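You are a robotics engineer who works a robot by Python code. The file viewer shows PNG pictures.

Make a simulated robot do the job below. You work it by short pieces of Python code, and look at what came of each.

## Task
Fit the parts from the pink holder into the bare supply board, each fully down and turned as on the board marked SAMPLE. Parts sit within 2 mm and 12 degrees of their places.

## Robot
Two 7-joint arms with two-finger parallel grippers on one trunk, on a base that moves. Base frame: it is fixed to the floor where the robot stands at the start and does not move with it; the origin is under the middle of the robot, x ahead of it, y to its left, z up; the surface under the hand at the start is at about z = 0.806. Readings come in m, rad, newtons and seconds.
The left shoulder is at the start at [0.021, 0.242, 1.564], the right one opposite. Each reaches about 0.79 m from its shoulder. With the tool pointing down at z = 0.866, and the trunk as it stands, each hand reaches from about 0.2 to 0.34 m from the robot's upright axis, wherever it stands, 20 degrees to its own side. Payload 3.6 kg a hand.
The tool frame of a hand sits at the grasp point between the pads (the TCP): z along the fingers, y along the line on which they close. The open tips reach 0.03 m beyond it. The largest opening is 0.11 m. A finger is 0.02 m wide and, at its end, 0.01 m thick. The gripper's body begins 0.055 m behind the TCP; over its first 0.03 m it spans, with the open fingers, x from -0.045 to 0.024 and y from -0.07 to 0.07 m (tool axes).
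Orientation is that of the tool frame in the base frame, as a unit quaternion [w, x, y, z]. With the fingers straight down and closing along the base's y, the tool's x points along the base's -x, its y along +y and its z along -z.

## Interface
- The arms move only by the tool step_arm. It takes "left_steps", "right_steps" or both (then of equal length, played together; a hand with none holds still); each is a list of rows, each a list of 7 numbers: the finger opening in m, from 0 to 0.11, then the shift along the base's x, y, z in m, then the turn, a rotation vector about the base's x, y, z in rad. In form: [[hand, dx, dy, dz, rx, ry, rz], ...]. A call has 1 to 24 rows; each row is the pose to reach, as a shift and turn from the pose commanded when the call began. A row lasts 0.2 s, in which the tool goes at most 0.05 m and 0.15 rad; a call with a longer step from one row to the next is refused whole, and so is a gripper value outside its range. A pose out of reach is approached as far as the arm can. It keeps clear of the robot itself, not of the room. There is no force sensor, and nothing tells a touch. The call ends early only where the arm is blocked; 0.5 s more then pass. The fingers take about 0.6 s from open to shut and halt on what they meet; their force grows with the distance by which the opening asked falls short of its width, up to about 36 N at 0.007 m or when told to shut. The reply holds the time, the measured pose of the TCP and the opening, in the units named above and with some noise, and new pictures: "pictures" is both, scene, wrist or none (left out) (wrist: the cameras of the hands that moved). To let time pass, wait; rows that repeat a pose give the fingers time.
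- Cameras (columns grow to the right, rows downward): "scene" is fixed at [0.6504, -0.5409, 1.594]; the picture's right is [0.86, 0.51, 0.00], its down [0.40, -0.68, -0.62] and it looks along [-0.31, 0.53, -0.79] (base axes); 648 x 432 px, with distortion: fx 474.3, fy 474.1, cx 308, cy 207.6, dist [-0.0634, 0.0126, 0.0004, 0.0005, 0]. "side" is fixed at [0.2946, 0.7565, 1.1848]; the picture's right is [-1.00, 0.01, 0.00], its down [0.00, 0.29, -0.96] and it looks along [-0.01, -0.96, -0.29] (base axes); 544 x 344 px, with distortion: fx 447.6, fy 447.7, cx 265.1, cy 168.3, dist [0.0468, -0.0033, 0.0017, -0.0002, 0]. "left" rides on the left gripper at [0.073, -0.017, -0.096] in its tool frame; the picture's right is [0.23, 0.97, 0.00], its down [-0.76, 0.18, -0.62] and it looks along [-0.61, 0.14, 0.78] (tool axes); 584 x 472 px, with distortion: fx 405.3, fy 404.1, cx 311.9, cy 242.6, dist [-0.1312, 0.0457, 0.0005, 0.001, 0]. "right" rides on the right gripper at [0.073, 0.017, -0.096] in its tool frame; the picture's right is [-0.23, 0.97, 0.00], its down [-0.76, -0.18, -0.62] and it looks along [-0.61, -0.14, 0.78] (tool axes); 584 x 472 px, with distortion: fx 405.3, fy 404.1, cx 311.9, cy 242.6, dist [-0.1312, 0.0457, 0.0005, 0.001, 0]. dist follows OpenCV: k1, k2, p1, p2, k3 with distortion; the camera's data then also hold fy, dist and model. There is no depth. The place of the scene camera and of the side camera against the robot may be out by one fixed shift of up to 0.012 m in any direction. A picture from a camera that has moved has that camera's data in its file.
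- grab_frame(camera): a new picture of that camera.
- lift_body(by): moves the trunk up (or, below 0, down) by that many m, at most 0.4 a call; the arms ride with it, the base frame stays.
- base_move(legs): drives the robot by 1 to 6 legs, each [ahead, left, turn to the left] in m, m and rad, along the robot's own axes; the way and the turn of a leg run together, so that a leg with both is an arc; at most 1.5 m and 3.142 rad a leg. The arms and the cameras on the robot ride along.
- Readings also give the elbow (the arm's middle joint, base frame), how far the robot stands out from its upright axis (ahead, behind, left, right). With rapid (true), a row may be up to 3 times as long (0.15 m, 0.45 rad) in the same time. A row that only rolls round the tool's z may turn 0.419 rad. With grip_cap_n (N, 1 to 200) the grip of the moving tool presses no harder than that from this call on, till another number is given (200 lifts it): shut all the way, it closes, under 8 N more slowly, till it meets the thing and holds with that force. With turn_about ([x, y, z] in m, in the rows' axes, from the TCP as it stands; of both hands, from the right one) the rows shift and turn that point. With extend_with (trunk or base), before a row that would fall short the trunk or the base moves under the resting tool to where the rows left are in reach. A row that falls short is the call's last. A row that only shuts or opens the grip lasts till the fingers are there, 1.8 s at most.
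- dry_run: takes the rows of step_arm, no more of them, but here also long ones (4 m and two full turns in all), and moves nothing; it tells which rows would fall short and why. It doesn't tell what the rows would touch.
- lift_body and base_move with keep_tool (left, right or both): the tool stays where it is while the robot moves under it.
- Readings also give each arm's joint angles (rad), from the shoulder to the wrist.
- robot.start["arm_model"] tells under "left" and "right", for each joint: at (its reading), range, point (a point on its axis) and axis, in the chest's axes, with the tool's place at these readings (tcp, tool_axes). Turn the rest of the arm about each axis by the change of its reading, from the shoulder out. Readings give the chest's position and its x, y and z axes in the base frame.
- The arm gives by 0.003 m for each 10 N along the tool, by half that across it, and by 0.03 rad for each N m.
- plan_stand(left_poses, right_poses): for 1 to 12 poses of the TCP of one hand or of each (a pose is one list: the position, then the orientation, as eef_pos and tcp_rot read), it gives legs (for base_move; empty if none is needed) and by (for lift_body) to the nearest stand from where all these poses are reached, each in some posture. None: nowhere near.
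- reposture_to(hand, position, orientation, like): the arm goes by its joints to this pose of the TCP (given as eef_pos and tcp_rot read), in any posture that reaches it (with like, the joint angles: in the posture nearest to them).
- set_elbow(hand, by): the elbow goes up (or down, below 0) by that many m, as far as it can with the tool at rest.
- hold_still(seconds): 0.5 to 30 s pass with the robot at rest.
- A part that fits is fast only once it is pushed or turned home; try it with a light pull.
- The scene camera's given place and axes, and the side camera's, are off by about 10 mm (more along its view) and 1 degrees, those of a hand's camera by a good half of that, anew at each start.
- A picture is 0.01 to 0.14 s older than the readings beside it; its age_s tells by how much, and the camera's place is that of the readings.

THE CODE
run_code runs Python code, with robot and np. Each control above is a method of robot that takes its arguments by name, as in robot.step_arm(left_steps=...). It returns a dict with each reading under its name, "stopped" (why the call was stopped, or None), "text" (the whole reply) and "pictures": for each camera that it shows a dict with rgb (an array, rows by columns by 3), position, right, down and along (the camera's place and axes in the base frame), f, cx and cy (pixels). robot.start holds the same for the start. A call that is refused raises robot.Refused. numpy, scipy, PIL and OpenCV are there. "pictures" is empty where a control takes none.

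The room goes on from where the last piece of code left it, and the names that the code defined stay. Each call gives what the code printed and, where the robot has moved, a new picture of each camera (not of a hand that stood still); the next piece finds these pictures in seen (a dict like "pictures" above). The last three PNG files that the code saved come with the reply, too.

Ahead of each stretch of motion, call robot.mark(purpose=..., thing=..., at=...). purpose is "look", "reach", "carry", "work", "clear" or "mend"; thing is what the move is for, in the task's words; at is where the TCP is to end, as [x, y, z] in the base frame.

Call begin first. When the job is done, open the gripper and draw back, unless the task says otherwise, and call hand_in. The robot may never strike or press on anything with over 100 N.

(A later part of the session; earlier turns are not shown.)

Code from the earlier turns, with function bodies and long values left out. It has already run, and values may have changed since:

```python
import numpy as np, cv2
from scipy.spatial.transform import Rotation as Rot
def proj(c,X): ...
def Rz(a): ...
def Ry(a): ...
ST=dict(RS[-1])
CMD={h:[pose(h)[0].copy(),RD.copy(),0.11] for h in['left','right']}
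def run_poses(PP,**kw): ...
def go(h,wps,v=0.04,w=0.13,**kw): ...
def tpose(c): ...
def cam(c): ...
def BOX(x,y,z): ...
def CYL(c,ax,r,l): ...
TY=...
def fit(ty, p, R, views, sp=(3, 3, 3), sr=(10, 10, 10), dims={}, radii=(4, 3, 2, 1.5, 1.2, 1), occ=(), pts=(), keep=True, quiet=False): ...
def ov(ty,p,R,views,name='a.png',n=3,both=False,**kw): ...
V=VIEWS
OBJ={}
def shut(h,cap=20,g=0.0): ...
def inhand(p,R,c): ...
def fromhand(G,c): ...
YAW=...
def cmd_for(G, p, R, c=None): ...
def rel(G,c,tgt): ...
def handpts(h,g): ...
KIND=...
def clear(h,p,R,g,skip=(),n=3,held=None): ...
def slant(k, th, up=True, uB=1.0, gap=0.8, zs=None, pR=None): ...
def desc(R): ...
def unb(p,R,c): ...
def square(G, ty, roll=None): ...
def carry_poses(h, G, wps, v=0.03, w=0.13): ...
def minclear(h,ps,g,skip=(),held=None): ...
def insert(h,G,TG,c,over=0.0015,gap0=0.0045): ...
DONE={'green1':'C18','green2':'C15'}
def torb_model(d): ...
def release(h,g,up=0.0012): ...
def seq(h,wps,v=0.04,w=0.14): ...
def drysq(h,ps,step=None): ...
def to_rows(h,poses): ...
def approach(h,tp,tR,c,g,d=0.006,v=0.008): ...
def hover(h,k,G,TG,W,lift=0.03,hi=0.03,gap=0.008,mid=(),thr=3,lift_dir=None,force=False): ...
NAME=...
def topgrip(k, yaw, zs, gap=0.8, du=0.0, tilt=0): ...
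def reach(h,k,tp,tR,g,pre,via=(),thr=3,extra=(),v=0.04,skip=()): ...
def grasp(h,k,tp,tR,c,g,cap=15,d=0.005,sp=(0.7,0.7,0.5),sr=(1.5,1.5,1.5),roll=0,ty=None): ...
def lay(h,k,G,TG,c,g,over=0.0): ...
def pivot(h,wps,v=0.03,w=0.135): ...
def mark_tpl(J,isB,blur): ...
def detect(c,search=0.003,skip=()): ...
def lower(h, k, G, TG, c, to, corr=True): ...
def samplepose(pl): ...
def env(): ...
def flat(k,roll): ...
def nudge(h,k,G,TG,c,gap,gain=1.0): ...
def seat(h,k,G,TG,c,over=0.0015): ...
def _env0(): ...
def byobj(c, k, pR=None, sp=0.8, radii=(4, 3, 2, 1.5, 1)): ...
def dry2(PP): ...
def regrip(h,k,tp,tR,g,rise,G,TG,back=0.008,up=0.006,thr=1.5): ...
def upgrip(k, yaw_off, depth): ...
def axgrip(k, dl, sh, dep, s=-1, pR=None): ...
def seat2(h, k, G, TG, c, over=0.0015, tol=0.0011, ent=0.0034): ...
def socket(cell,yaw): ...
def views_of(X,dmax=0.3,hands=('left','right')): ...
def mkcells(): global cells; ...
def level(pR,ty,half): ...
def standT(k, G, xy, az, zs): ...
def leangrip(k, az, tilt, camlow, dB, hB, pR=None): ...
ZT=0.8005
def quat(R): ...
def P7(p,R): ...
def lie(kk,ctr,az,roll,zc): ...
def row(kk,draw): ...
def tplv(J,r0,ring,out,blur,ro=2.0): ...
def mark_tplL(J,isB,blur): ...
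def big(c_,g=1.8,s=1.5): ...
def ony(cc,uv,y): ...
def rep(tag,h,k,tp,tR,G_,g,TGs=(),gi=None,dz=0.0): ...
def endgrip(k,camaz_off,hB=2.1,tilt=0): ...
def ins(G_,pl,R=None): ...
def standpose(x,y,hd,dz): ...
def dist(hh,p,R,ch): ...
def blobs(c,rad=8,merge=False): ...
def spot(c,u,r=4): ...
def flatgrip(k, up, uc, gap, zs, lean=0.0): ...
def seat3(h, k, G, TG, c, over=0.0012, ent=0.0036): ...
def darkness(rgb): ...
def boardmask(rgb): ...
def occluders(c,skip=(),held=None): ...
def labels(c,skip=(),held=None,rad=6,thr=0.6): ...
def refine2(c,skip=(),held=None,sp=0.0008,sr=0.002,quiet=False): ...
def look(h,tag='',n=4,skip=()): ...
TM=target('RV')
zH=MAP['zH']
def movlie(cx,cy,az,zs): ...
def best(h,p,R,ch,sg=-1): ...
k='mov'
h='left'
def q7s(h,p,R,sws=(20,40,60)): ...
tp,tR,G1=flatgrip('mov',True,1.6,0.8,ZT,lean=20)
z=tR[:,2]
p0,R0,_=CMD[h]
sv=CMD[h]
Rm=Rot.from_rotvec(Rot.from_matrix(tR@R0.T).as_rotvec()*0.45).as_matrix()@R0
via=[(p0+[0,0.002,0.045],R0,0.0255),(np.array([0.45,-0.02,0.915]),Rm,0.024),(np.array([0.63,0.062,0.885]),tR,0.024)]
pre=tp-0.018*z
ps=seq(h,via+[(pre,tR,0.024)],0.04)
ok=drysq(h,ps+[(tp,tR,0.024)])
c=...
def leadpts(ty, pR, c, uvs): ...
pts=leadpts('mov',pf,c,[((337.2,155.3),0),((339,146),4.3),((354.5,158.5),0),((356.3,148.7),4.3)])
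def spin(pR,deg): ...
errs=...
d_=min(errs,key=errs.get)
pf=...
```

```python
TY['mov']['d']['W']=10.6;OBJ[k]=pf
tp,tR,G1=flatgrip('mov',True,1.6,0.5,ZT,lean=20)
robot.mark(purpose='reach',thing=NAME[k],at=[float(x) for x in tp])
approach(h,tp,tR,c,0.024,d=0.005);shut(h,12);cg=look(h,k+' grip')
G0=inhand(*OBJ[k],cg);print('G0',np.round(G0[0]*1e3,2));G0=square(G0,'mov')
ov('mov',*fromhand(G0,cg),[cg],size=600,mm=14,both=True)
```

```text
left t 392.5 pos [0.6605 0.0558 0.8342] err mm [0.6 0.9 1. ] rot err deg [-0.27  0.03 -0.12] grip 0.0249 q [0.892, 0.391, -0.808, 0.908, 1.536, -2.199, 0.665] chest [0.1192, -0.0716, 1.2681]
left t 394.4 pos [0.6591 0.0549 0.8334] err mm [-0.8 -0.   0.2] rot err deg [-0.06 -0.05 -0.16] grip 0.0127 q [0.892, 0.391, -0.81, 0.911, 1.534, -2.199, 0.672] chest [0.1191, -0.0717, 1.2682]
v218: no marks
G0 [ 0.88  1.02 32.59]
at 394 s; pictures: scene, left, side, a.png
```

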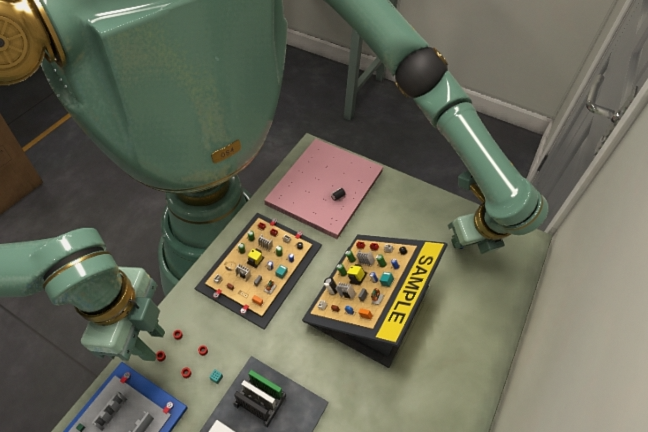

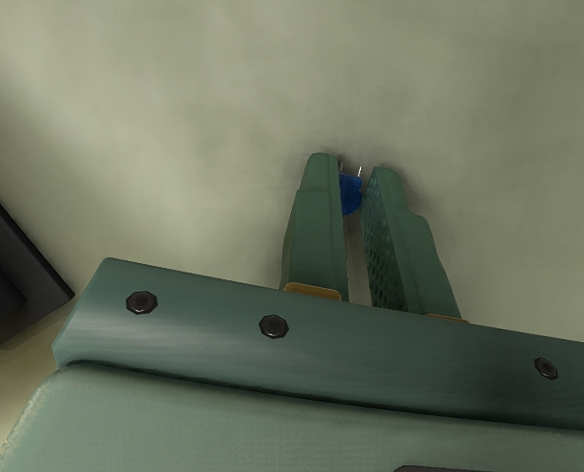

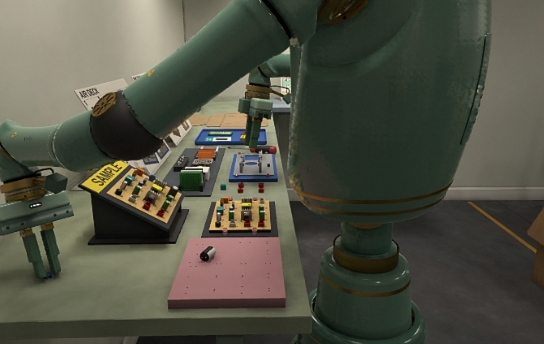

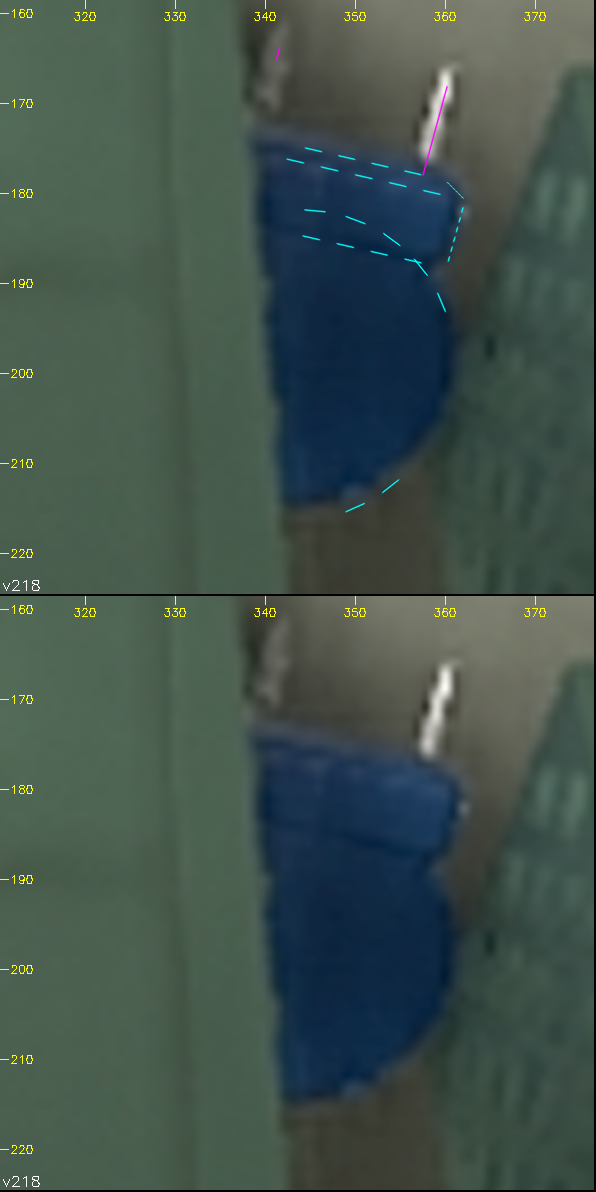

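```python
pR=fromhand(G0,cg);pR=(pR[0]-pR[1][:,2]*0.0006,pR[1]);G=square(inhand(*pR,cg),'mov')
TL=movlie(0.416,0.146,92,zH);TL=(TL[0],TL[1]) 
if (TL[1][:,1]@pR[1][:,1])<0: print('flip!')
lp,lR=cmd_for(G,*TL);p0,R0,_=CMD[h];P0=p0+R0@G[0]
# turn about the vertical only, so that the part stays level
a0=np.degrees(np.arctan2((R0@G[1])[1,2],(R0@G[1])[0,2]));print(a0)
def midpose(s,pos):
    R=Rz(np.radians((92-a0)*s))@R0;return (np.array(pos)-R@G[0],R,None)
mid=[midpose(0.15,(0.625,0.085,0.842)),midpose(0.55,(0.53,0.12,0.848))]
wps=[(p0+[0,0.002,0.02],R0,None)]+mid+[(lp+[0,0,0.018],lR,None),(lp+[0,0,0.005],lR,None)]
ps=carry_poses(h,G,wps,v=0.035,w=0.14);mc=minclear(h,ps,0.013,held=(k,G));print(len(ps),mc,[round((handpts(h,0.013)[1]@R.T+p)[:,0].max(),3) for p,R,g in ps[:8]])
if drysq(h,ps+[(lp,lR,0)]) and mc[0][0]>3:
    robot.mark(purpose='carry',thing=NAME[k]+', to the holder edge for a low grip',at=[float(x) for x in lp]);run_poses({h:ps})
    c=look(h,k+' hover',skip=(k,));rel(G,c,TL);ov('mov',*fromhand(G,c),[c],size=600,mm=14)
```

```text
-43.17494935395236
20 [(5.0, 'part:holder', '20/20'), (6.1, 'f:holder', '20/20'), (20.0, 'part:table', '1/20'), (21.1, 'f:table', '1/20')] [np.float64(0.765), np.float64(0.763), np.float64(0.76), np.float64(0.756), np.float64(0.746), np.float64(0.735), np.float64(0.722), np.float64(0.708)]
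dry: every row is in reach
left t 398.9 pos [0.4141 0.1489 0.8542] err mm [-1.7 -1.   0.5] rot err deg [ 0.08  0.07 -0.11] grip 0.0127 q [-0.471, 1.304, -0.295, 2.262, 1.18, -0.944, 2.955] chest [0.1191, -0.0715, 1.2683]
v219 left 11 marks med 0.10 dp [ 1.08  0.68 -0.91] sd [0.07 0.07 0.17] true-cmd [-0.65 -0.29 -0.43] [ 0.07  0.01 -0.13]
  part-target mm [-0.68 -0.25  4.55] deg [ 0.1  0.  -0.1]
at 399 s; pictures: scene, left, side, a.png
```

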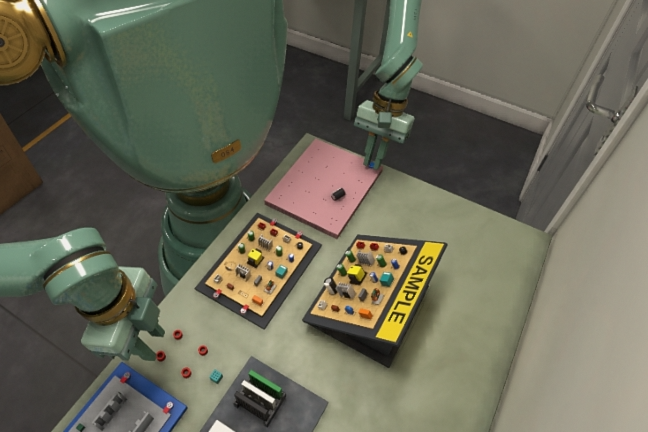

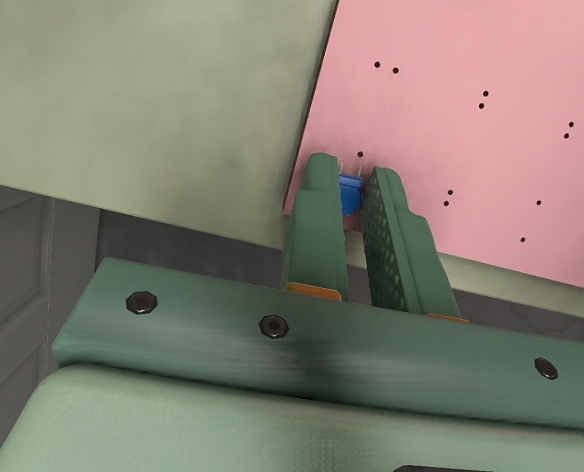

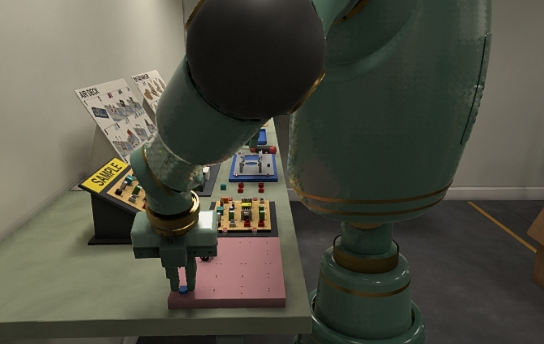

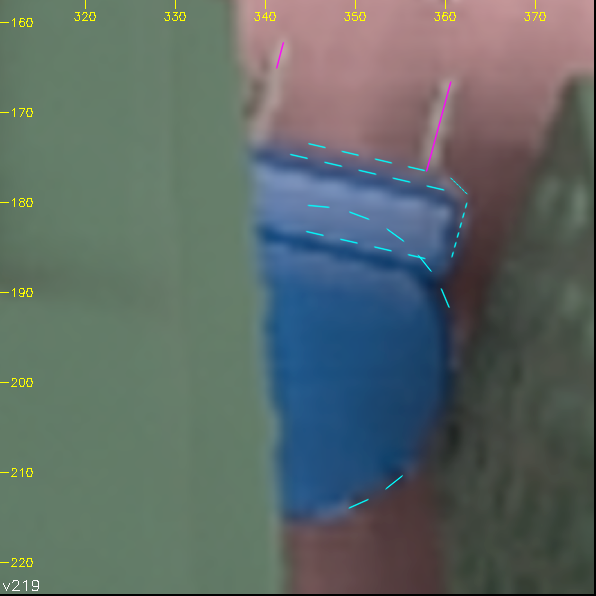

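```python
OBJ['mov']=TL
for th in (80,76):
    tp2,tR2,G2=slant('mov',th,True,2.5,0.6,zH);ip,iR=cmd_for(G2,*TM);print(th,desc(iR),clear(h,ip,iR,0.0175,('mov',),4))
    p0,R0,_=CMD[h]
    ps=pivot(h,[(tp2+[0,0,0.004],tR2,0.022),(tp2,tR2,0.022)]);print(len(ps),minclear(h,ps,0.022));drysq(h,ps)
    sv_=CMD[h];CMD[h]=[tp2,tR2,0.0];more=carry_poses(h,G2,[(tp2+[0,0,0.03],tR2,None),(ip+[0,0,0.045],iR,None),(ip,iR,None)]);CMD[h]=sv_
    print(len(more),minclear(h,more,0.013,held=('mov',G2)));drysq(h,ps+more)
print(ST['left_elbow'])
```

```text
80 lean az 90 tilt 10 cam az 90 [(2.5, 'f:board'), (3.4, 'f:hs1'), (3.4, 'f:orange'), (4.4, 'f:brown')]
9 [(0.6, 'f:holder', '9/9'), (4.1, 'f:mov', '4/9'), (16.1, 'f:table', '9/9'), (49.2, 'b:table', '9/9')]
dry: every row is in reach
28 [(0.0, 'part:board', '28/28'), (2.5, 'f:board', '28/28'), (3.4, 'f:hs1', '28/28'), (5.4, 'f:bridge', '28/28')]
dry: left hand would fall short: row 16, 17, 18, 19, 20, 21, 22, 23, 24 (row 16: the arm would meet the robot's body; short by 0.018 m and 0.122 rad; another posture of the arm reaches the last pose; with extend_with the robot looks for a place from which the rows are in reach)
76 lean az 90 tilt 14 cam az 90 [(2.1, 'f:hs1'), (2.5, 'f:board'), (3.4, 'f:orange'), (4.4, 'f:brown')]
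9 [(0.6, 'f:holder', '9/9'), (4.1, 'f:mov', '5/9'), (16.1, 'f:table', '9/9'), (52.5, 'b:table', '9/9')]
dry: every row is in reach
28 [(0.0, 'part:board', '28/28'), (2.1, 'f:hs1', '28/28'), (2.5, 'f:board', '28/28'), (4.9, 'f:bridge', '28/28')]
dry: left hand would fall short: row 16, 17, 18, 19, 20, 21, 22, 23, 24 (row 16: the arm would meet the robot's body; short by 0.009 m and 0.07 rad; another posture of the arm reaches the last pose; with extend_with the robot looks for a place from which the rows are in reach)
[0.2995, 0.4423, 1.1759]
at 399 s; pictures: scene, side
```

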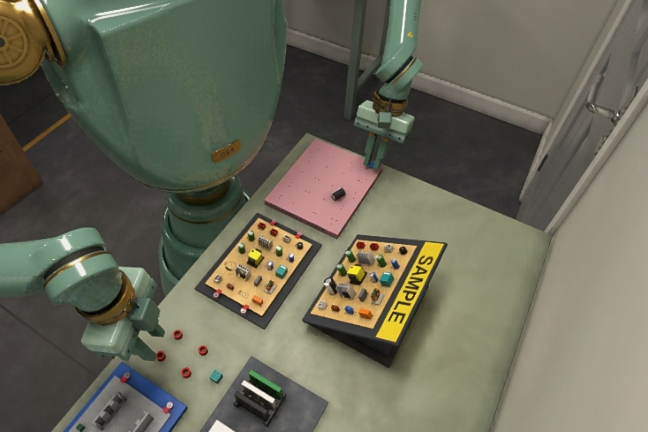

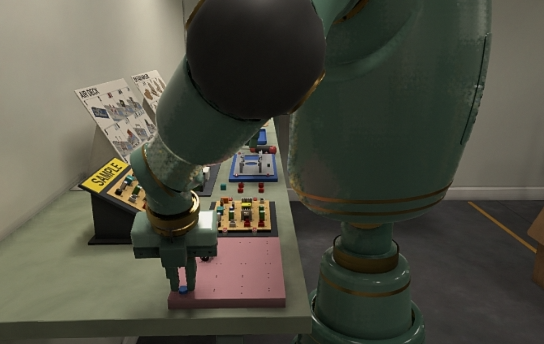

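```python
th=80
tp2,tR2,G2=slant('mov',th,True,2.5,0.6,zH);ip,iR=cmd_for(G2,*TM)
def movpath(G2,tp2,tR2,ip,iR,sgn=-1):
    P0=tp2+tR2@G2[0];P1=ip+iR@G2[0];out=[(tp2+[0,0,0.012],tR2,None)]
    for s,st,pos in ((0.1,0.3,(0.425,0.10,0.855)),(0.4,0.62,(0.43,0.0,0.875)),(0.75,0.85,(0.40,-0.13,0.875)),(1,1,P1+[0.002,0.012,0.05])):
        R=Rot.from_rotvec(np.array([1.,0,0])*np.radians(70)*st).as_matrix()@Rz(np.radians(-2*st))@tR2@Rz(np.radians(180*s)*-sgn)
        if s==1:R=iR
        out.append((np.array(pos)-R@G2[0],R,None))
    return out
wp=movpath(G2,tp2,tR2,ip,iR);print([desc(w_[1]) for w_ in wp]);print([q7s(h,w_[0],w_[1]) for w_ in wp])
ps=pivot(h,[(tp2+[0,0,0.004],tR2,0.022),(tp2,tR2,0.022)])
sv_=CMD[h];CMD[h]=[tp2,tR2,0.0];more=carry_poses(h,G2,wp+[(ip+[0,0,0.008],iR,None)]);CMD[h]=sv_
print(len(more),minclear(h,more,0.013,held=('mov',G2)));drysq(h,ps+more)
```

```text
['lean az 92 tilt 80 cam az -88', 'lean az 92 tilt 59 cam az -122', 'lean az 91 tilt 37 cam az -165', 'lean az 91 tilt 21 cam az 137', 'lean az 90 tilt 10 cam az 90']
[[(20, 2.32, 0.24), (40, 1.98, 0.31), (60, 1.71, 0.25)], [(20, 2.06, 0.46), (40, 1.86, 0.53), (60, 1.69, 0.53)], [(20, 1.56, 0.18), (40, 1.61, 0.18), (60, 1.68, 0.18)], [(20, 1.21, 0.29), (40, 1.36, 0.29), (60, 1.49, 0.29)], [(20, 0.78, 0.34), (40, 0.92, 0.46), (60, 0.99, 0.51)]]
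32 [(4.1, 'f:hs1', '31/32'), (5.7, 'f:orange', '32/32'), (6.8, 'f:bridge', '31/32'), (7.7, 'f:brown', '32/32')]
dry: every row is in reach
at 399 s; pictures: scene, side
```

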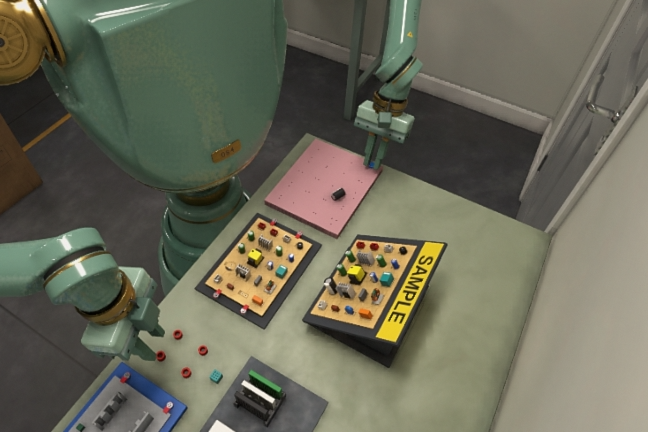

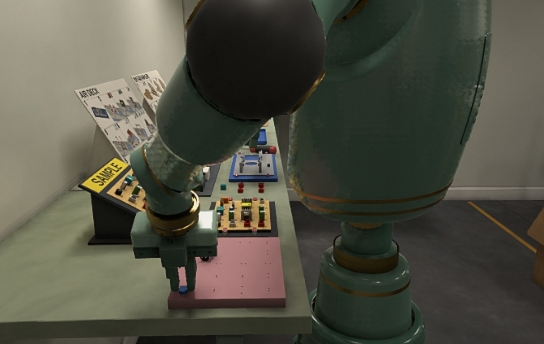

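```python
robot.mark(purpose='carry',thing=NAME[k]+', to the holder edge for a low grip',at=[float(x) for x in lp])
c1=lay(h,k,G,TL,c,0.023,over=0.0003)
OBJ[k]=(OBJ[k][0],movlie(0,0,np.degrees(np.arctan2(OBJ[k][1][1,2],OBJ[k][1][0,2])),zH)[1])
tp2,tR2,G2=slant('mov',80,True,2.5,0.6,zH)
p0,R0,g0=CMD[h];pre=tp2+[0,0.003,0.007]
ps=pivot(h,[(p0+[0,0,0.011],R0,g0),(pre+[0,0,0.004],tR2,0.023),(pre,tR2,0.023)]);mc=minclear(h,ps,None);print(len(ps),mc)
if drysq(h,ps+[(tp2,tR2,0.023)]) and mc[0][0]>3:
    robot.mark(purpose='reach',thing=NAME[k]+', gripped anew',at=[float(x) for x in tp2]);run_poses({h:ps});c=look(h,k+' pre2')
    ov('mov',*OBJ[k],[c],size=600,mm=14,both=True)
```

```text
left t 399.5 pos [0.4162 0.1495 0.8492] err mm [-0.3 -0.7  0.3] rot err deg [ 0.07  0.13 -0.41] grip 0.0127 q [-0.457, 1.29, -0.305, 2.246, 1.187, -0.949, 2.937] chest [0.1187, -0.0714, 1.2684]
v220 left 10 marks med 0.09 dp [0.46 0.66 0.24] sd [0.07 0.07 0.18] true-cmd [ 0.18 -0.    0.59] [ 0.07  0.09 -0.34]
  part-target mm [0.74 0.28 0.72] deg [-0.   0.1 -0.2]
left t 400.3 pos [0.4174 0.1525 0.8483] err mm [ 0.9  2.3 -0.9] rot err deg [ 0.15  0.08 -0.24] grip 0.0231 q [-0.461, 1.29, -0.305, 2.243, 1.183, -0.944, 2.934] chest [0.119, -0.0714, 1.2683]
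10 [(5.4, 'f:mov', '10/10'), (7.6, 'f:holder', '10/10'), (23.1, 'f:table', '10/10'), (54.5, 'b:table', '10/10')]
dry: every row is in reach
left t 402.8 pos [0.4154 0.1738 0.8385] err mm [-0.6 -0.8 -0.2] rot err deg [-0.02 -0.05  0.05] grip 0.0231 q [-0.518, 0.74, 0.049, 1.452, 2.84, -1.524, 1.384] chest [0.1189, -0.0714, 1.2689]
v221 left 33 marks med 0.15 dp [ 0.81  1.29 -0.4 ] sd [0.08 0.1  0.1 ] true-cmd [ 0.23  0.54 -0.57] [-0.1  -0.05 -0.01]
at 403 s; pictures: scene, left, side, a.png
```

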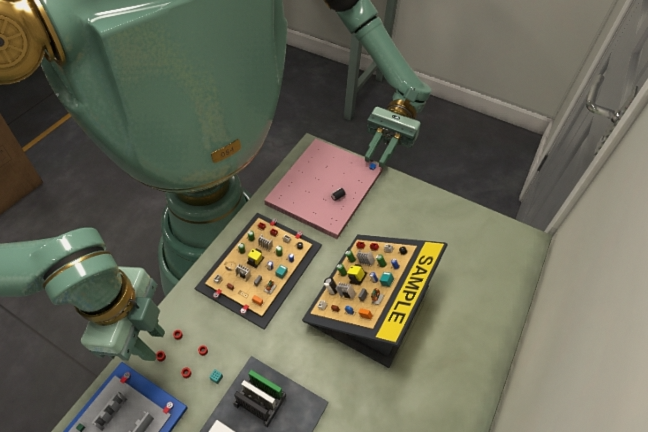

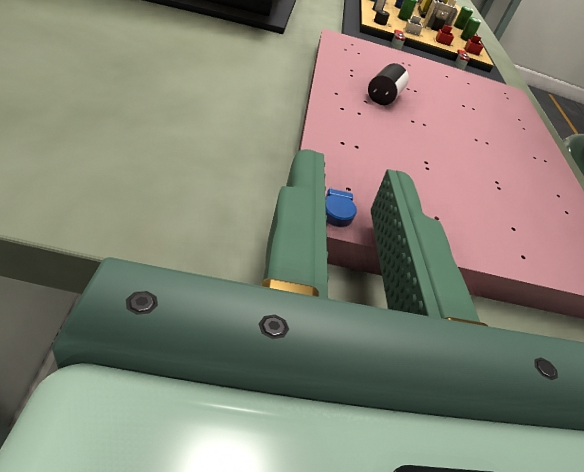

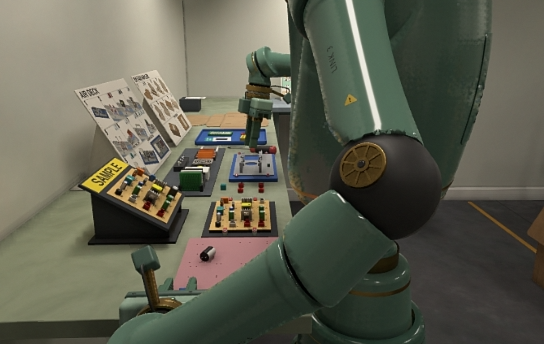

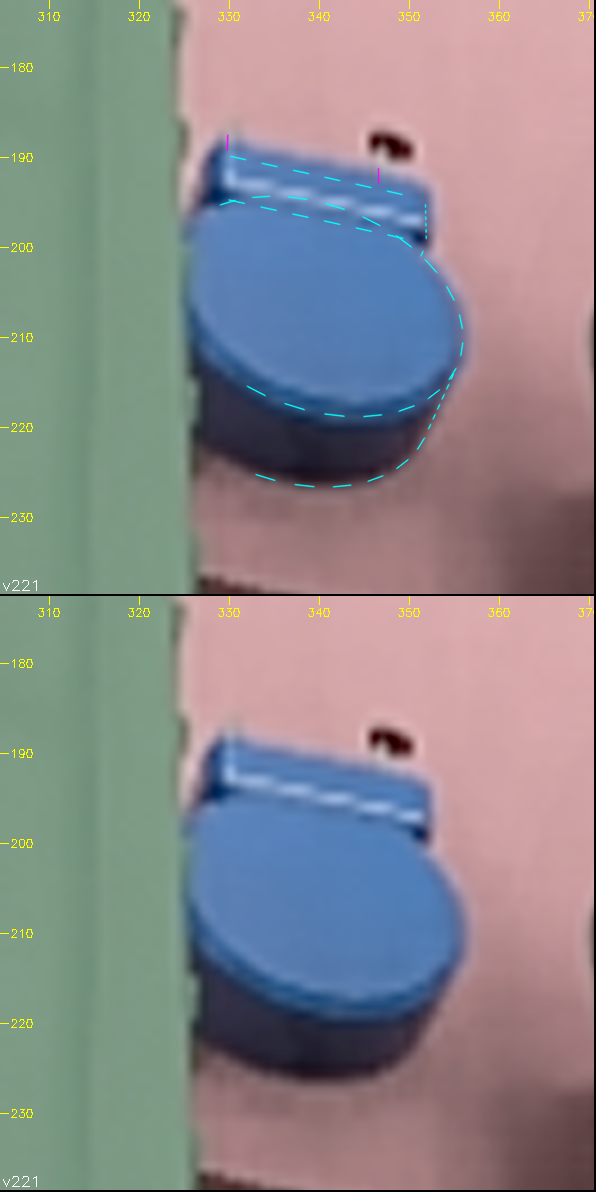

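```python
print(TY['mov']['f'](TY['mov']['d']))
def mov_model2(d): return [CYL((0,0,d['H']-d['D']/2),1,d['D']/2,d['T']),BOX((-d['W']/2,d['W']/2),(-d['Tb']/2,d['Tb']/2),(0,d['B']))]
TY['mov']['f']=mov_model2;TY['mov']['d'].update(Tb=5.4,W=10.6,B=3.1,H=15.5)
pa=OBJ[k];pa=(pa[0]+[0,0,0.0003],pa[1])
pf=fit('mov',*pa,[c,c1],sp=(1,1,0.7),sr=(1.5,2,0.3),dims={'Tb':1,'T':0.6,'W':0.5,'B':0.5,'H':0.3,'D':0.3},radii=(2.5,2,1.5,1.2,1));print((pf[0][2]-zH)*1e3)
ov('mov',*pf,[c,c1],size=700,mm=12,gain=1.6)
```

```text
[('cyl', array([0.    , 0.    , 0.0088]), 1, np.float64(0.00694361286201113), np.float64(0.00231841655425895)), ('box', array([0.    , 0.    , 0.0015]), array([0.0053, 0.0023, 0.0015]))]
mov p [0.4171 0.1383 0.8189] up [-0.028  1.     0.005] x [-1.    -0.028 -0.   ] yaw -178.4 n 113 medres 0.25 {'Tb': 5.85, 'T': 5.24, 'W': 10.5, 'B': 2.82, 'H': 15.44, 'D': 13.88}
   moved [ 0.04  0.53  0.31 -0.27 -0.18 -0.01] sd [0.13 0.1  0.2  1.08 1.23 0.3  0.53 0.28 0.35 0.16 0.2  0.22]
2.869074897917323
at 403 s; pictures: a.png
```

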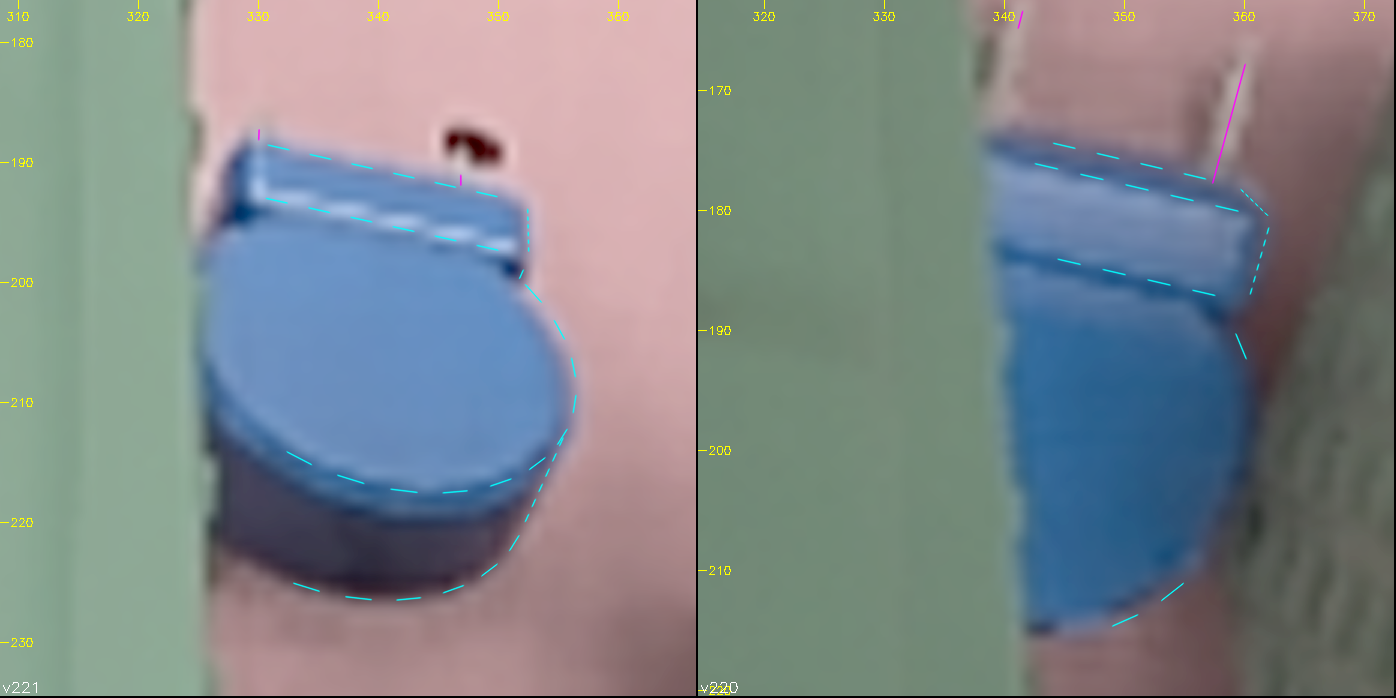

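```python
azm=np.degrees(np.arctan2(pf[1][1,2],pf[1][0,2]));OBJ[k]=(np.r_[pf[0][:2],zH+0.0028],movlie(0,0,azm,zH)[1]);TY['mov']['d'].update(Tb=5.6,T=5.3)
tp2,tR2,G2=slant('mov',80,True,2.3,0.6,zH)
robot.mark(purpose='reach',thing=NAME[k]+', gripped anew',at=[float(x) for x in tp2])
a_,b_=unb(tp2,tR2,c);go(h,[(a_+[0,0.0005,0.002],b_,0.023),(a_,b_,0.023)],v=0.008);shut(h,15);cg=look(h,k+' grip')
G0=inhand(*OBJ[k],cg);print('G0',np.round(G0[0]*1e3,2),'tool off',np.round((tpose(cg)[0]-tp2)*1e3,2));G0=square(G0,'mov')
pg=fit('mov',*fromhand(G0,cg),[cg],sp=(0.7,0.7,0.15),sr=(1,2,1),radii=(2.5,2,1.5,1));print(np.round(inhand(*pg,cg)[0]*1e3,2))
ov('mov',*pg,[cg],size=600,mm=14,both=True,gain=1.6)
```

```text
left t 403.5 pos [0.4153 0.1723 0.8312] err mm [-0.6  1.  -1. ] rot err deg [-0.11 -0.1   0.22] grip 0.0231 q [-0.494, 0.686, 0.08, 1.431, 2.787, -1.564, 1.424] chest [0.1188, -0.0713, 1.269]
left t 404.8 pos [0.4154 0.1723 0.8312] err mm [-0.5  1.  -1. ] rot err deg [-0.06  0.08  0.18] grip 0.0132 q [-0.494, 0.689, 0.077, 1.431, 2.787, -1.562, 1.428] chest [0.1187, -0.0714, 1.2689]
v222 left 34 marks med 0.13 dp [ 0.41 -0.85 -0.1 ] sd [0.07 0.09 0.09] true-cmd [-0.07  0.1  -1.14] [-0.23  0.03  0.04]
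G0 [-6.42 -0.3  34.77] tool off [-0.3  -0.43 -0.58]
mov p [0.4169 0.1379 0.8188] up [ 0.001  1.    -0.001] x [-1.     0.001  0.   ] yaw 180.0 n 47 medres 0.28 {}
   moved [ 0.39 -0.36  0.01  0.07 -1.69  0.03] sd [0.11 0.23 0.15 0.83 1.12 0.94]
[-6.33 -0.15 35.13]
at 405 s; pictures: scene, left, side, a.png
```

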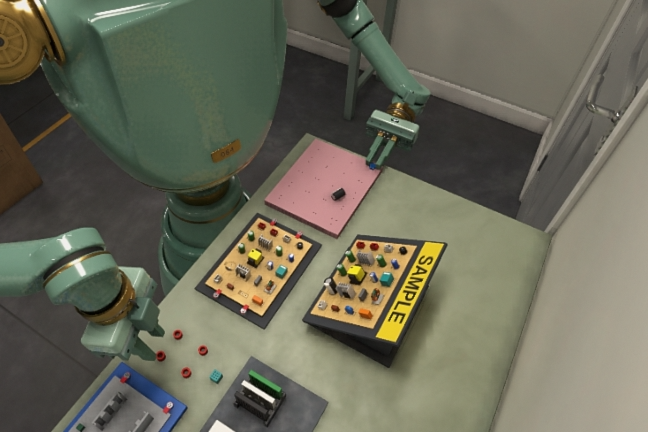

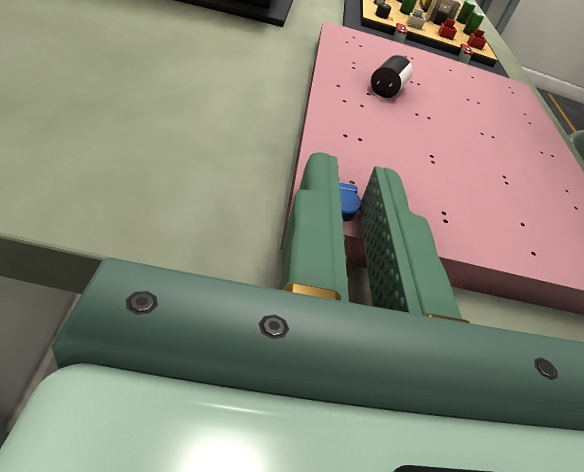

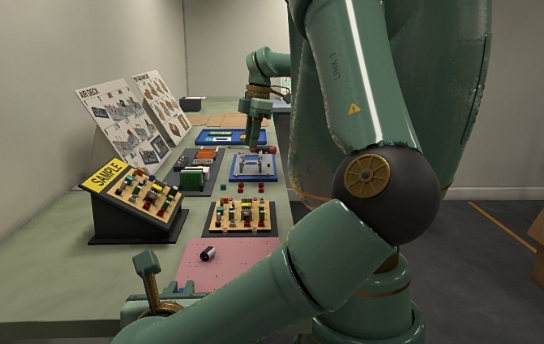

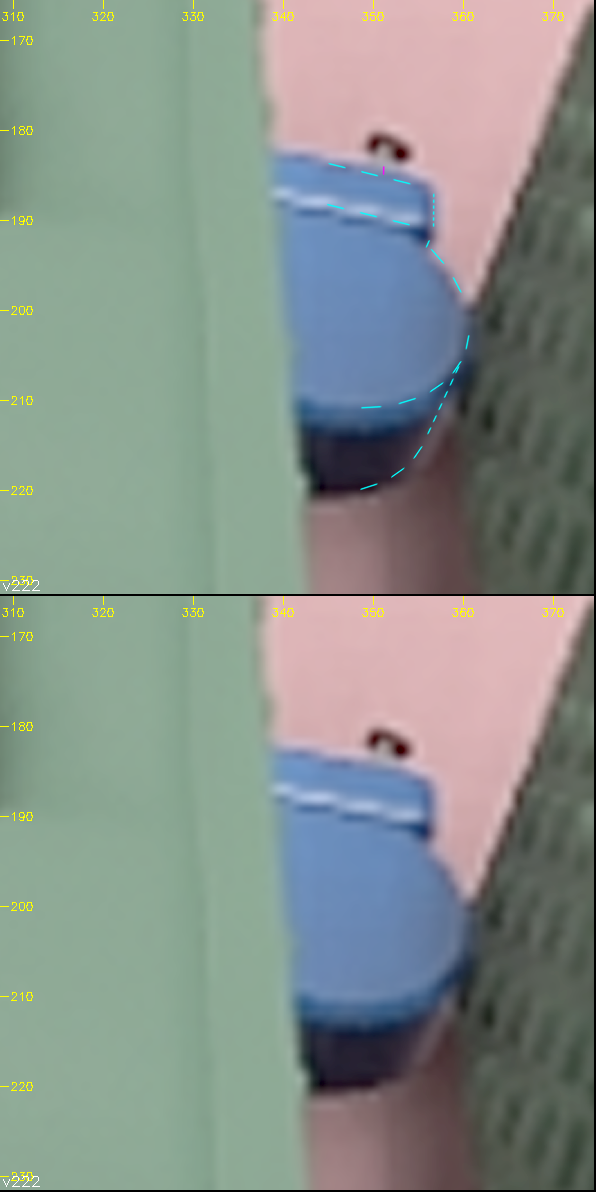

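```python
G=inhand(*spin(pg,0.5),cg);print(np.round(G[0]*1e3,2))
TG=TM;ip,iR=cmd_for(G,*TG);print(desc(iR),clear(h,ip,iR,0.0175,('mov',),4))
p0,R0,_=CMD[h];wp=movpath(G,p0,R0,ip,iR);wp[-1]=(ip+[0.0,0.0,0.042],iR,None)
ps=carry_poses(h,G,wp+[(ip+[0,0,0.008],iR,None)],v=0.035,w=0.14);mc=minclear(h,ps,0.0135,held=(k,G));print(len(ps),mc)
print([clear(h,p,R,0.0135,(),1,held=(k,G))[0] for p,R,g in ps])
```

```text
[-6.33 -0.23 35.13]
lean az 83 tilt 10 cam az 90 [(1.8, 'f:board'), (2.9, 'f:orange'), (4.4, 'f:hs1'), (4.8, 'f:brown')]
29 [(5.1, 'f:orange', '29/29'), (5.8, 'f:hs1', '29/29'), (7.7, 'f:bridge', '29/29'), (7.7, 'f:brown', '29/29')]
[(13.0, 'part:holder'), (18.2, 'f:holder'), (23.4, 'f:holder'), (28.7, 'f:holder'), (34.1, 'f:holder'), (35.7, 'f:holder'), (37.6, 'f:holder'), (39.6, 'f:holder'), (37.3, 'f:bigcap'), (35.5, 'f:bigcap'), (37.4, 'f:bigcap'), (41.3, 'f:bigcap'), (52.8, 'f:holder'), (53.3, 'f:holder'), (53.8, 'f:holder'), (54.5, 'f:holder'), (54.3, 'f:holder'), (54.2, 'f:holder'), (54.8, 'f:holder'), (58.6, 'f:holder'), (57.8, 'f:board'), (58.0, 'f:board'), (41.7, 'part:blue1'), (37.6, 'f:blue1'), (36.5, 'part:relay'), (28.9, 'part:toroid'), (24.0, 'f:hs1'), (22.2, 'f:hs1'), (5.1, 'f:orange')]
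at 405 s; pictures: none, as the robot has not moved
```

```python
wp[-1]=(ip+[0.0,-0.001,0.046],iR,None)
ps=carry_poses(h,G,wp,v=0.035,w=0.14);ps=ps[:-2]+ps[-1:]+[(ip+[0,-0.001*z_/0.046,z_],iR,0.0) for z_ in (0.036,0.024,0.014,0.0095,0.008)]
if drysq(h,ps+[(ip,iR,0)]):
    HELD=(k,G);robot.mark(purpose='carry',thing=NAME[k],at=[float(x) for x in ip]);run_poses({h:ps})
    c=look(h,k+' hover',skip=(k,));e=rel(G,c,TG);ov('mov',*fromhand(G,c),[c],size=700,mm=22,gain=1.6)
```

```text
dry: every row is in reach
left t 412.3 pos [ 0.353  -0.2451  0.8552] err mm [-0.5  0.8  0. ] rot err deg [-0.05  0.04  0.08] grip 0.0131 q [0.606, 0.019, -1.23, 1.663, 1.175, -1.991, 0.749] chest [0.1189, -0.0717, 1.2684]
v223 left 2 marks med 0.05 dp [ 0.59 -0.54 -0.53] sd [0.09 0.14 0.21] true-cmd [ 0.07  0.27 -0.48] [-0.05  0.03  0.06]
v223 left 2 marks med 0.05 dp [ 0.59 -0.54 -0.53] sd [0.09 0.14 0.21] true-cmd [ 0.07  0.27 -0.48] [-0.05  0.03  0.06]
   labels 7 true-cmd [ 0.03  0.23 -0.54]
  part-target mm [0.05 0.04 7.47] deg [-0. -0.  0.]
at 412 s; pictures: scene, left, side, a.png
```

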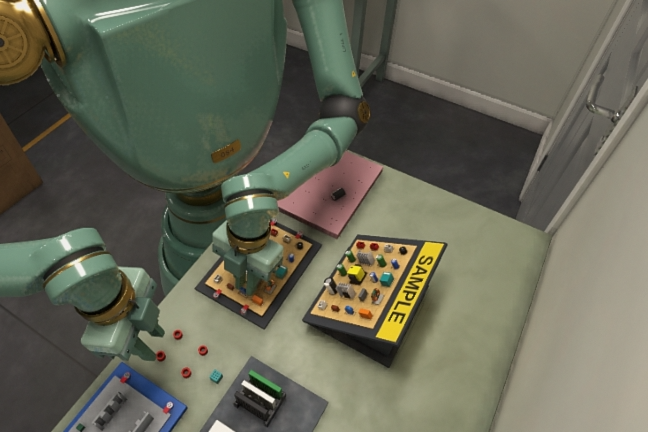

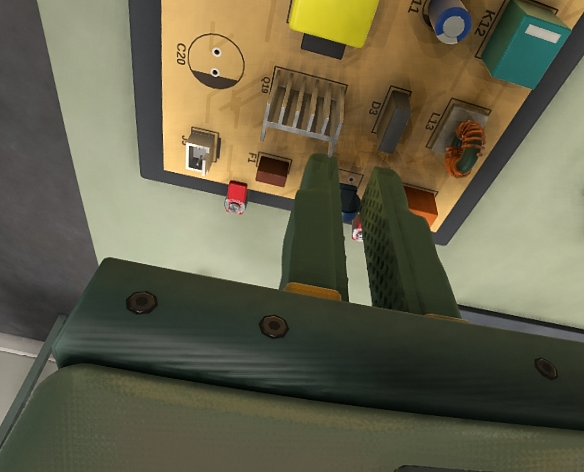

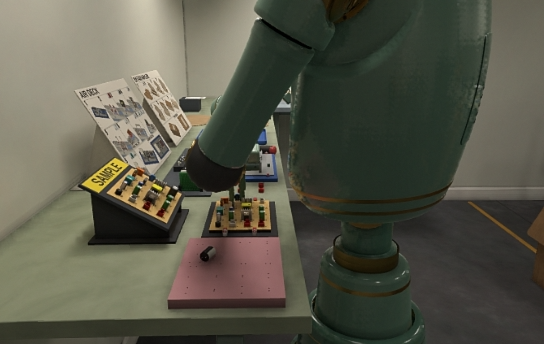

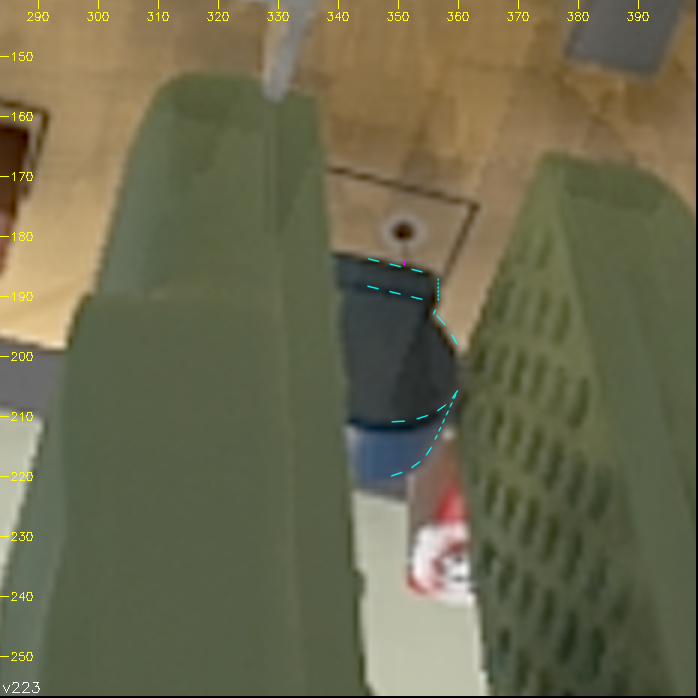

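```python
c,ok=seat3(h,k,G,TG,c,over=0.0008);print(ok)
ov('mov',*TG,[c],size=700,mm=22,gain=1.6)
```

```text
part-target mm [0.05 0.04 7.47] deg [-0. -0.  0.]
left t 413.4 pos [ 0.3532 -0.2465  0.8514] err mm [-0.3 -0.6  0.9] rot err deg [-0.29 -0.06 -0.07] grip 0.0131 q [0.604, 0.019, -1.234, 1.656, 1.161, -1.977, 0.74] chest [0.1189, -0.0714, 1.2685]
v224 left 2 marks med 0.15 dp [0.08 0.18 0.19] sd [0.17 0.35 0.66] true-cmd [-0.2  -0.37  1.11] [-0.29 -0.05 -0.07]
v224 left 2 marks med 0.15 dp [0.08 0.18 0.19] sd [0.17 0.35 0.66] true-cmd [-0.2  -0.37  1.11] [-0.29 -0.05 -0.07]
   labels 7 true-cmd [-0.04 -0.03  1.49]
  part-target mm [-0.04 -0.37  4.88] deg [-0.2 -0.   0. ]
left t 414.2 pos [ 0.3526 -0.246   0.8493] err mm [-1.  -0.8 -1.2] rot err deg [-0.21  0.04  0.08] grip 0.0131 q [0.602, 0.021, -1.234, 1.653, 1.159, -1.969, 0.733] chest [0.119, -0.0719, 1.2684]
v225 left 2 marks med 0.17 dp [ 0.8  -0.63  0.49] sd [0.17 0.35 0.66] true-cmd [-0.17 -1.45 -0.73] [-0.21  0.04  0.09]
v225 left 2 marks med 0.17 dp [ 0.8  -0.63  0.49] sd [0.17 0.35 0.66] true-cmd [-0.17 -1.45 -0.73] [-0.21  0.04  0.09]
   labels 7 true-cmd [-0.04 -1.15 -0.14]
  part-target mm [ 0.   -0.68  3.26] deg [-0.2  0.   0.1]
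left t 415.3 pos [ 0.3541 -0.2448  0.8473] err mm [ 0.5 -0.3  0.8] rot err deg [-0.29 -0.04  0.09] grip 0.0131 q [0.597, 0.026, -1.237, 1.653, 1.147, -1.957, 0.726] chest [0.1187, -0.0714, 1.2685]
v226 left 2 marks med 0.05 dp [-1.09  0.43  0.13] sd [0.16 0.36 0.65] true-cmd [-0.56  0.13  0.97] [-0.29 -0.03  0.09]
v226 left 2 marks med 0.05 dp [-1.09  0.43  0.13] sd [0.16 0.36 0.65] true-cmd [-0.56  0.13  0.97] [-0.29 -0.03  0.09]
   labels 8 true-cmd [-0.61  0.07  0.84]
  part-target mm [-0.53  1.18  0.2 ] deg [-0.2 -0.   0.1]
True
at 415 s; pictures: scene, left, side, a.png
```

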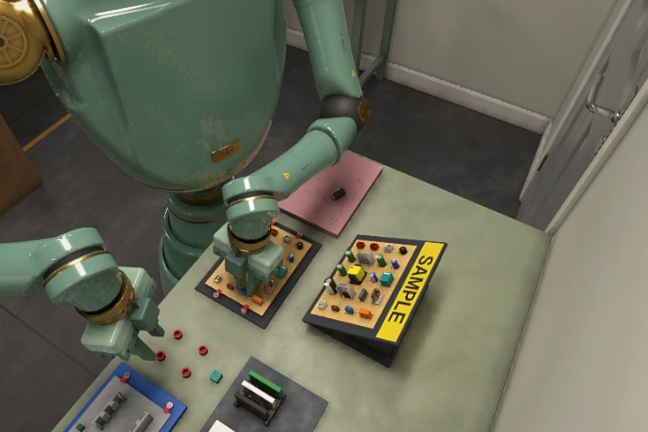

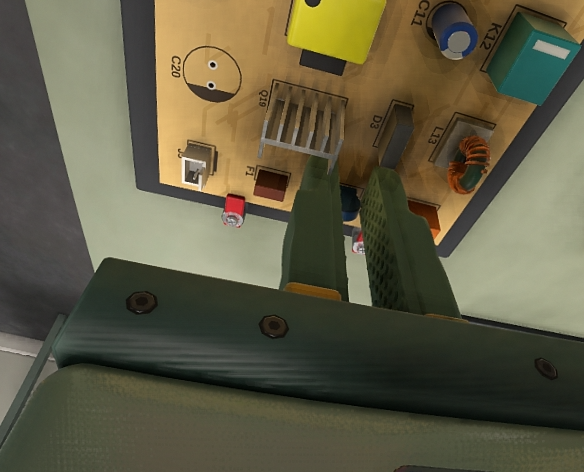

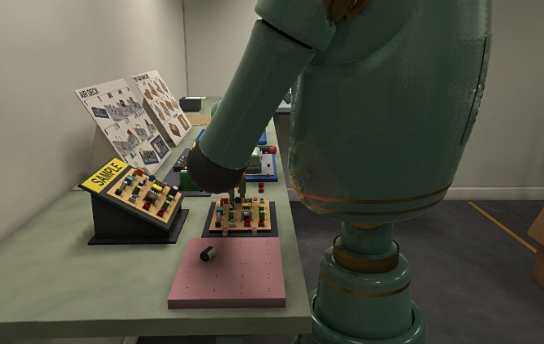

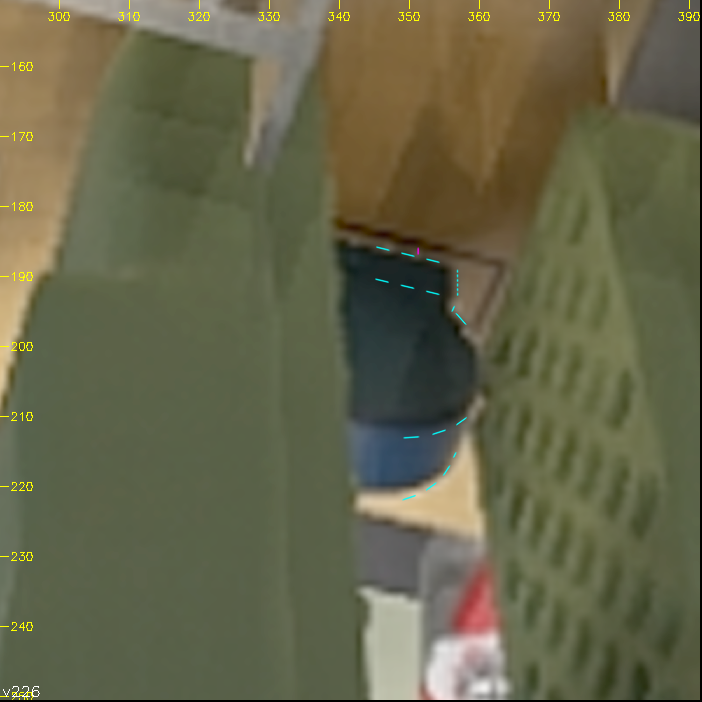

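```python
robot.mark(purpose='clear',thing=NAME[k],at=[float(x) for x in CMD[h][0]+[0,0,0.045]])
p0,R0,_=CMD[h];q=p0+[0.0003,-0.0008,0.001]
run_poses({h:[(q,R0,0.0175),(q,R0,0.0175)]});HELD=None
c=look(h,'mov released',skip=(k,))
pf=fit('mov',*TG,[c],sp=(1,1,0.3),sr=(4,2,3),radii=(2.5,2,1.5,1));print(np.round((pf[0]-TG[0])*1e3,2))
ov('mov',*TG,[c],size=600,mm=16,gain=1.8,both=True)
print(TY[KIND['bigcap']],KIND['bigcap'],YAW['C20'])
```

```text
left t 416.3 pos [ 0.3517 -0.2435  0.8471] err mm [-2.2  1.8 -0.4] rot err deg [-0.13  0.12  0.08] grip 0.0176 q [0.597, 0.026, -1.237, 1.649, 1.148, -1.955, 0.723] chest [0.119, -0.0717, 1.2684]
v227 left 2 marks med 0.08 dp [ 1.61 -0.56  0.07] sd [0.16 0.36 0.65] true-cmd [-0.55  1.24 -0.29] [-0.13  0.11  0.07]
v227 left 2 marks med 0.08 dp [ 1.61 -0.56  0.07] sd [0.16 0.36 0.65] true-cmd [-0.55  1.24 -0.29] [-0.13  0.11  0.07]
   labels 8 true-cmd [-0.8   0.76 -1.09]
mov p [ 0.3524 -0.2584  0.8137] up [ 0.003 -0.029  1.   ] x [ 1.    -0.007 -0.004] yaw -0.4 n 57 medres 0.15 {}
   moved [-0.17 -0.59  0.05  1.66  0.2  -0.41] sd [0.12 0.28 0.29 1.08 1.09 1.84]
[-0.2  -0.37  0.05]
{'f': <function cap_model at 0x7fe914008e00>, 'd': {'D': np.float64(17.493621333456165), 'H': np.float64(25.862443178747366), 'sa': 40, 'tr': 0.68}, 'leads': [(3.75, 0), (-3.75, 0)]} big 90
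at 416 s; pictures: scene, left, side, a.png
```

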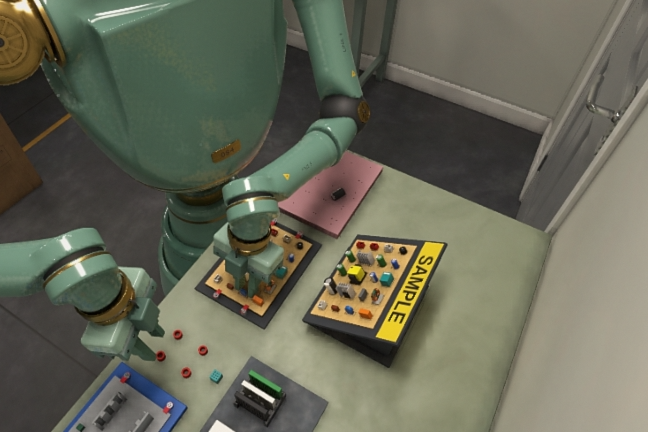

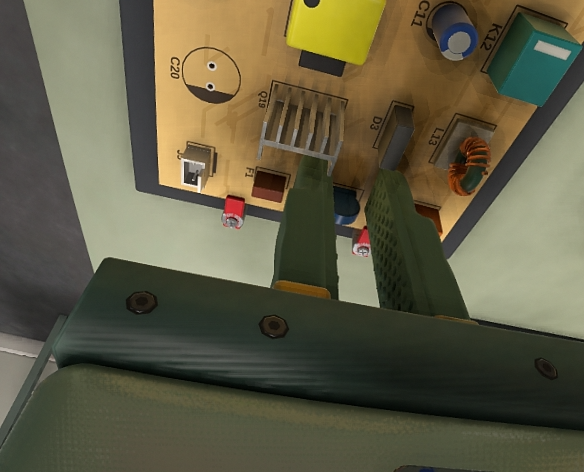

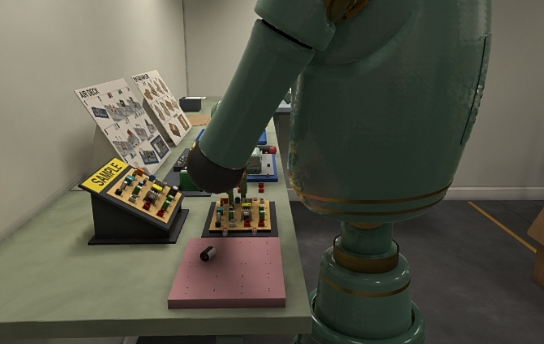

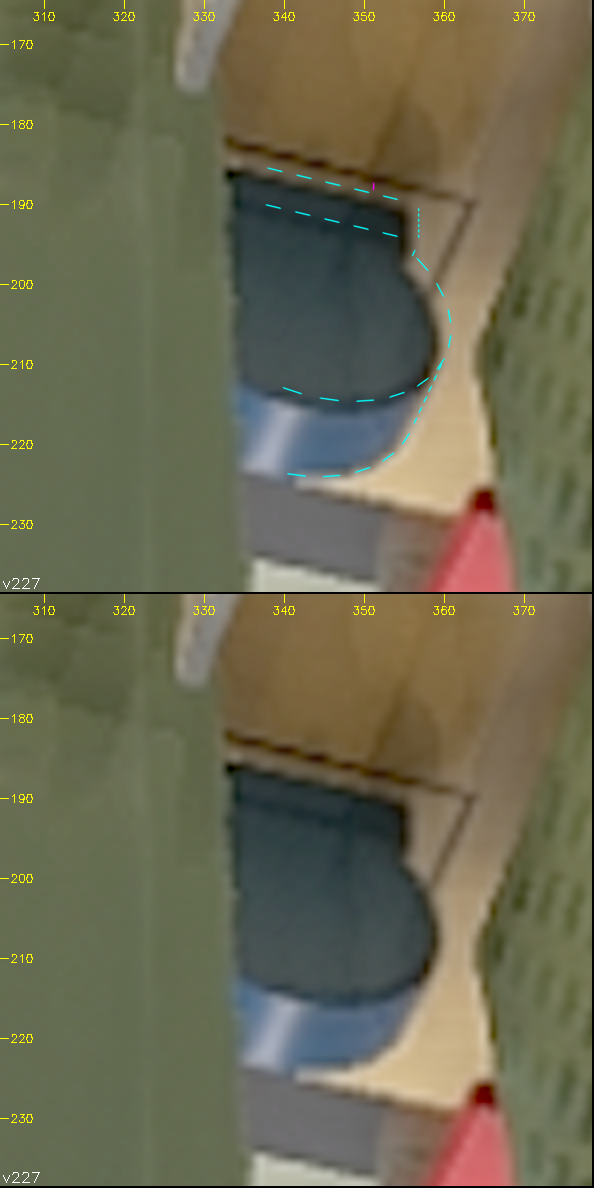

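```python
OBJ['mov']=TG;DONE['mov']='RV'
k='bigcap';print(OBJ[k])
vs=[V[209],V[221],V[222]]
pb=fit('big',*OBJ[k],vs,sp=(3,3,0.5),sr=(3,3,3))
ov('big',*pb,vs,size=500,mm=22,gain=1.8,both=True)
```

```text
(array([0.3956, 0.0425, 0.8249]), array([[ 0.9043,  0.2417, -0.352 ],
       [-0.3352, -0.1089, -0.9359],
       [-0.2645,  0.9642, -0.0174]]))
big p [0.3959 0.0425 0.825 ] up [-0.372 -0.928 -0.01 ] x [ 0.895 -0.356 -0.267] yaw -21.7 n 264 medres 0.30 {}
   moved [ 0.04  0.11  0.13 -0.06 -1.31 -0.12] sd [0.08 0.14 0.11 0.36 0.33 0.83]
at 416 s; pictures: a.png
```

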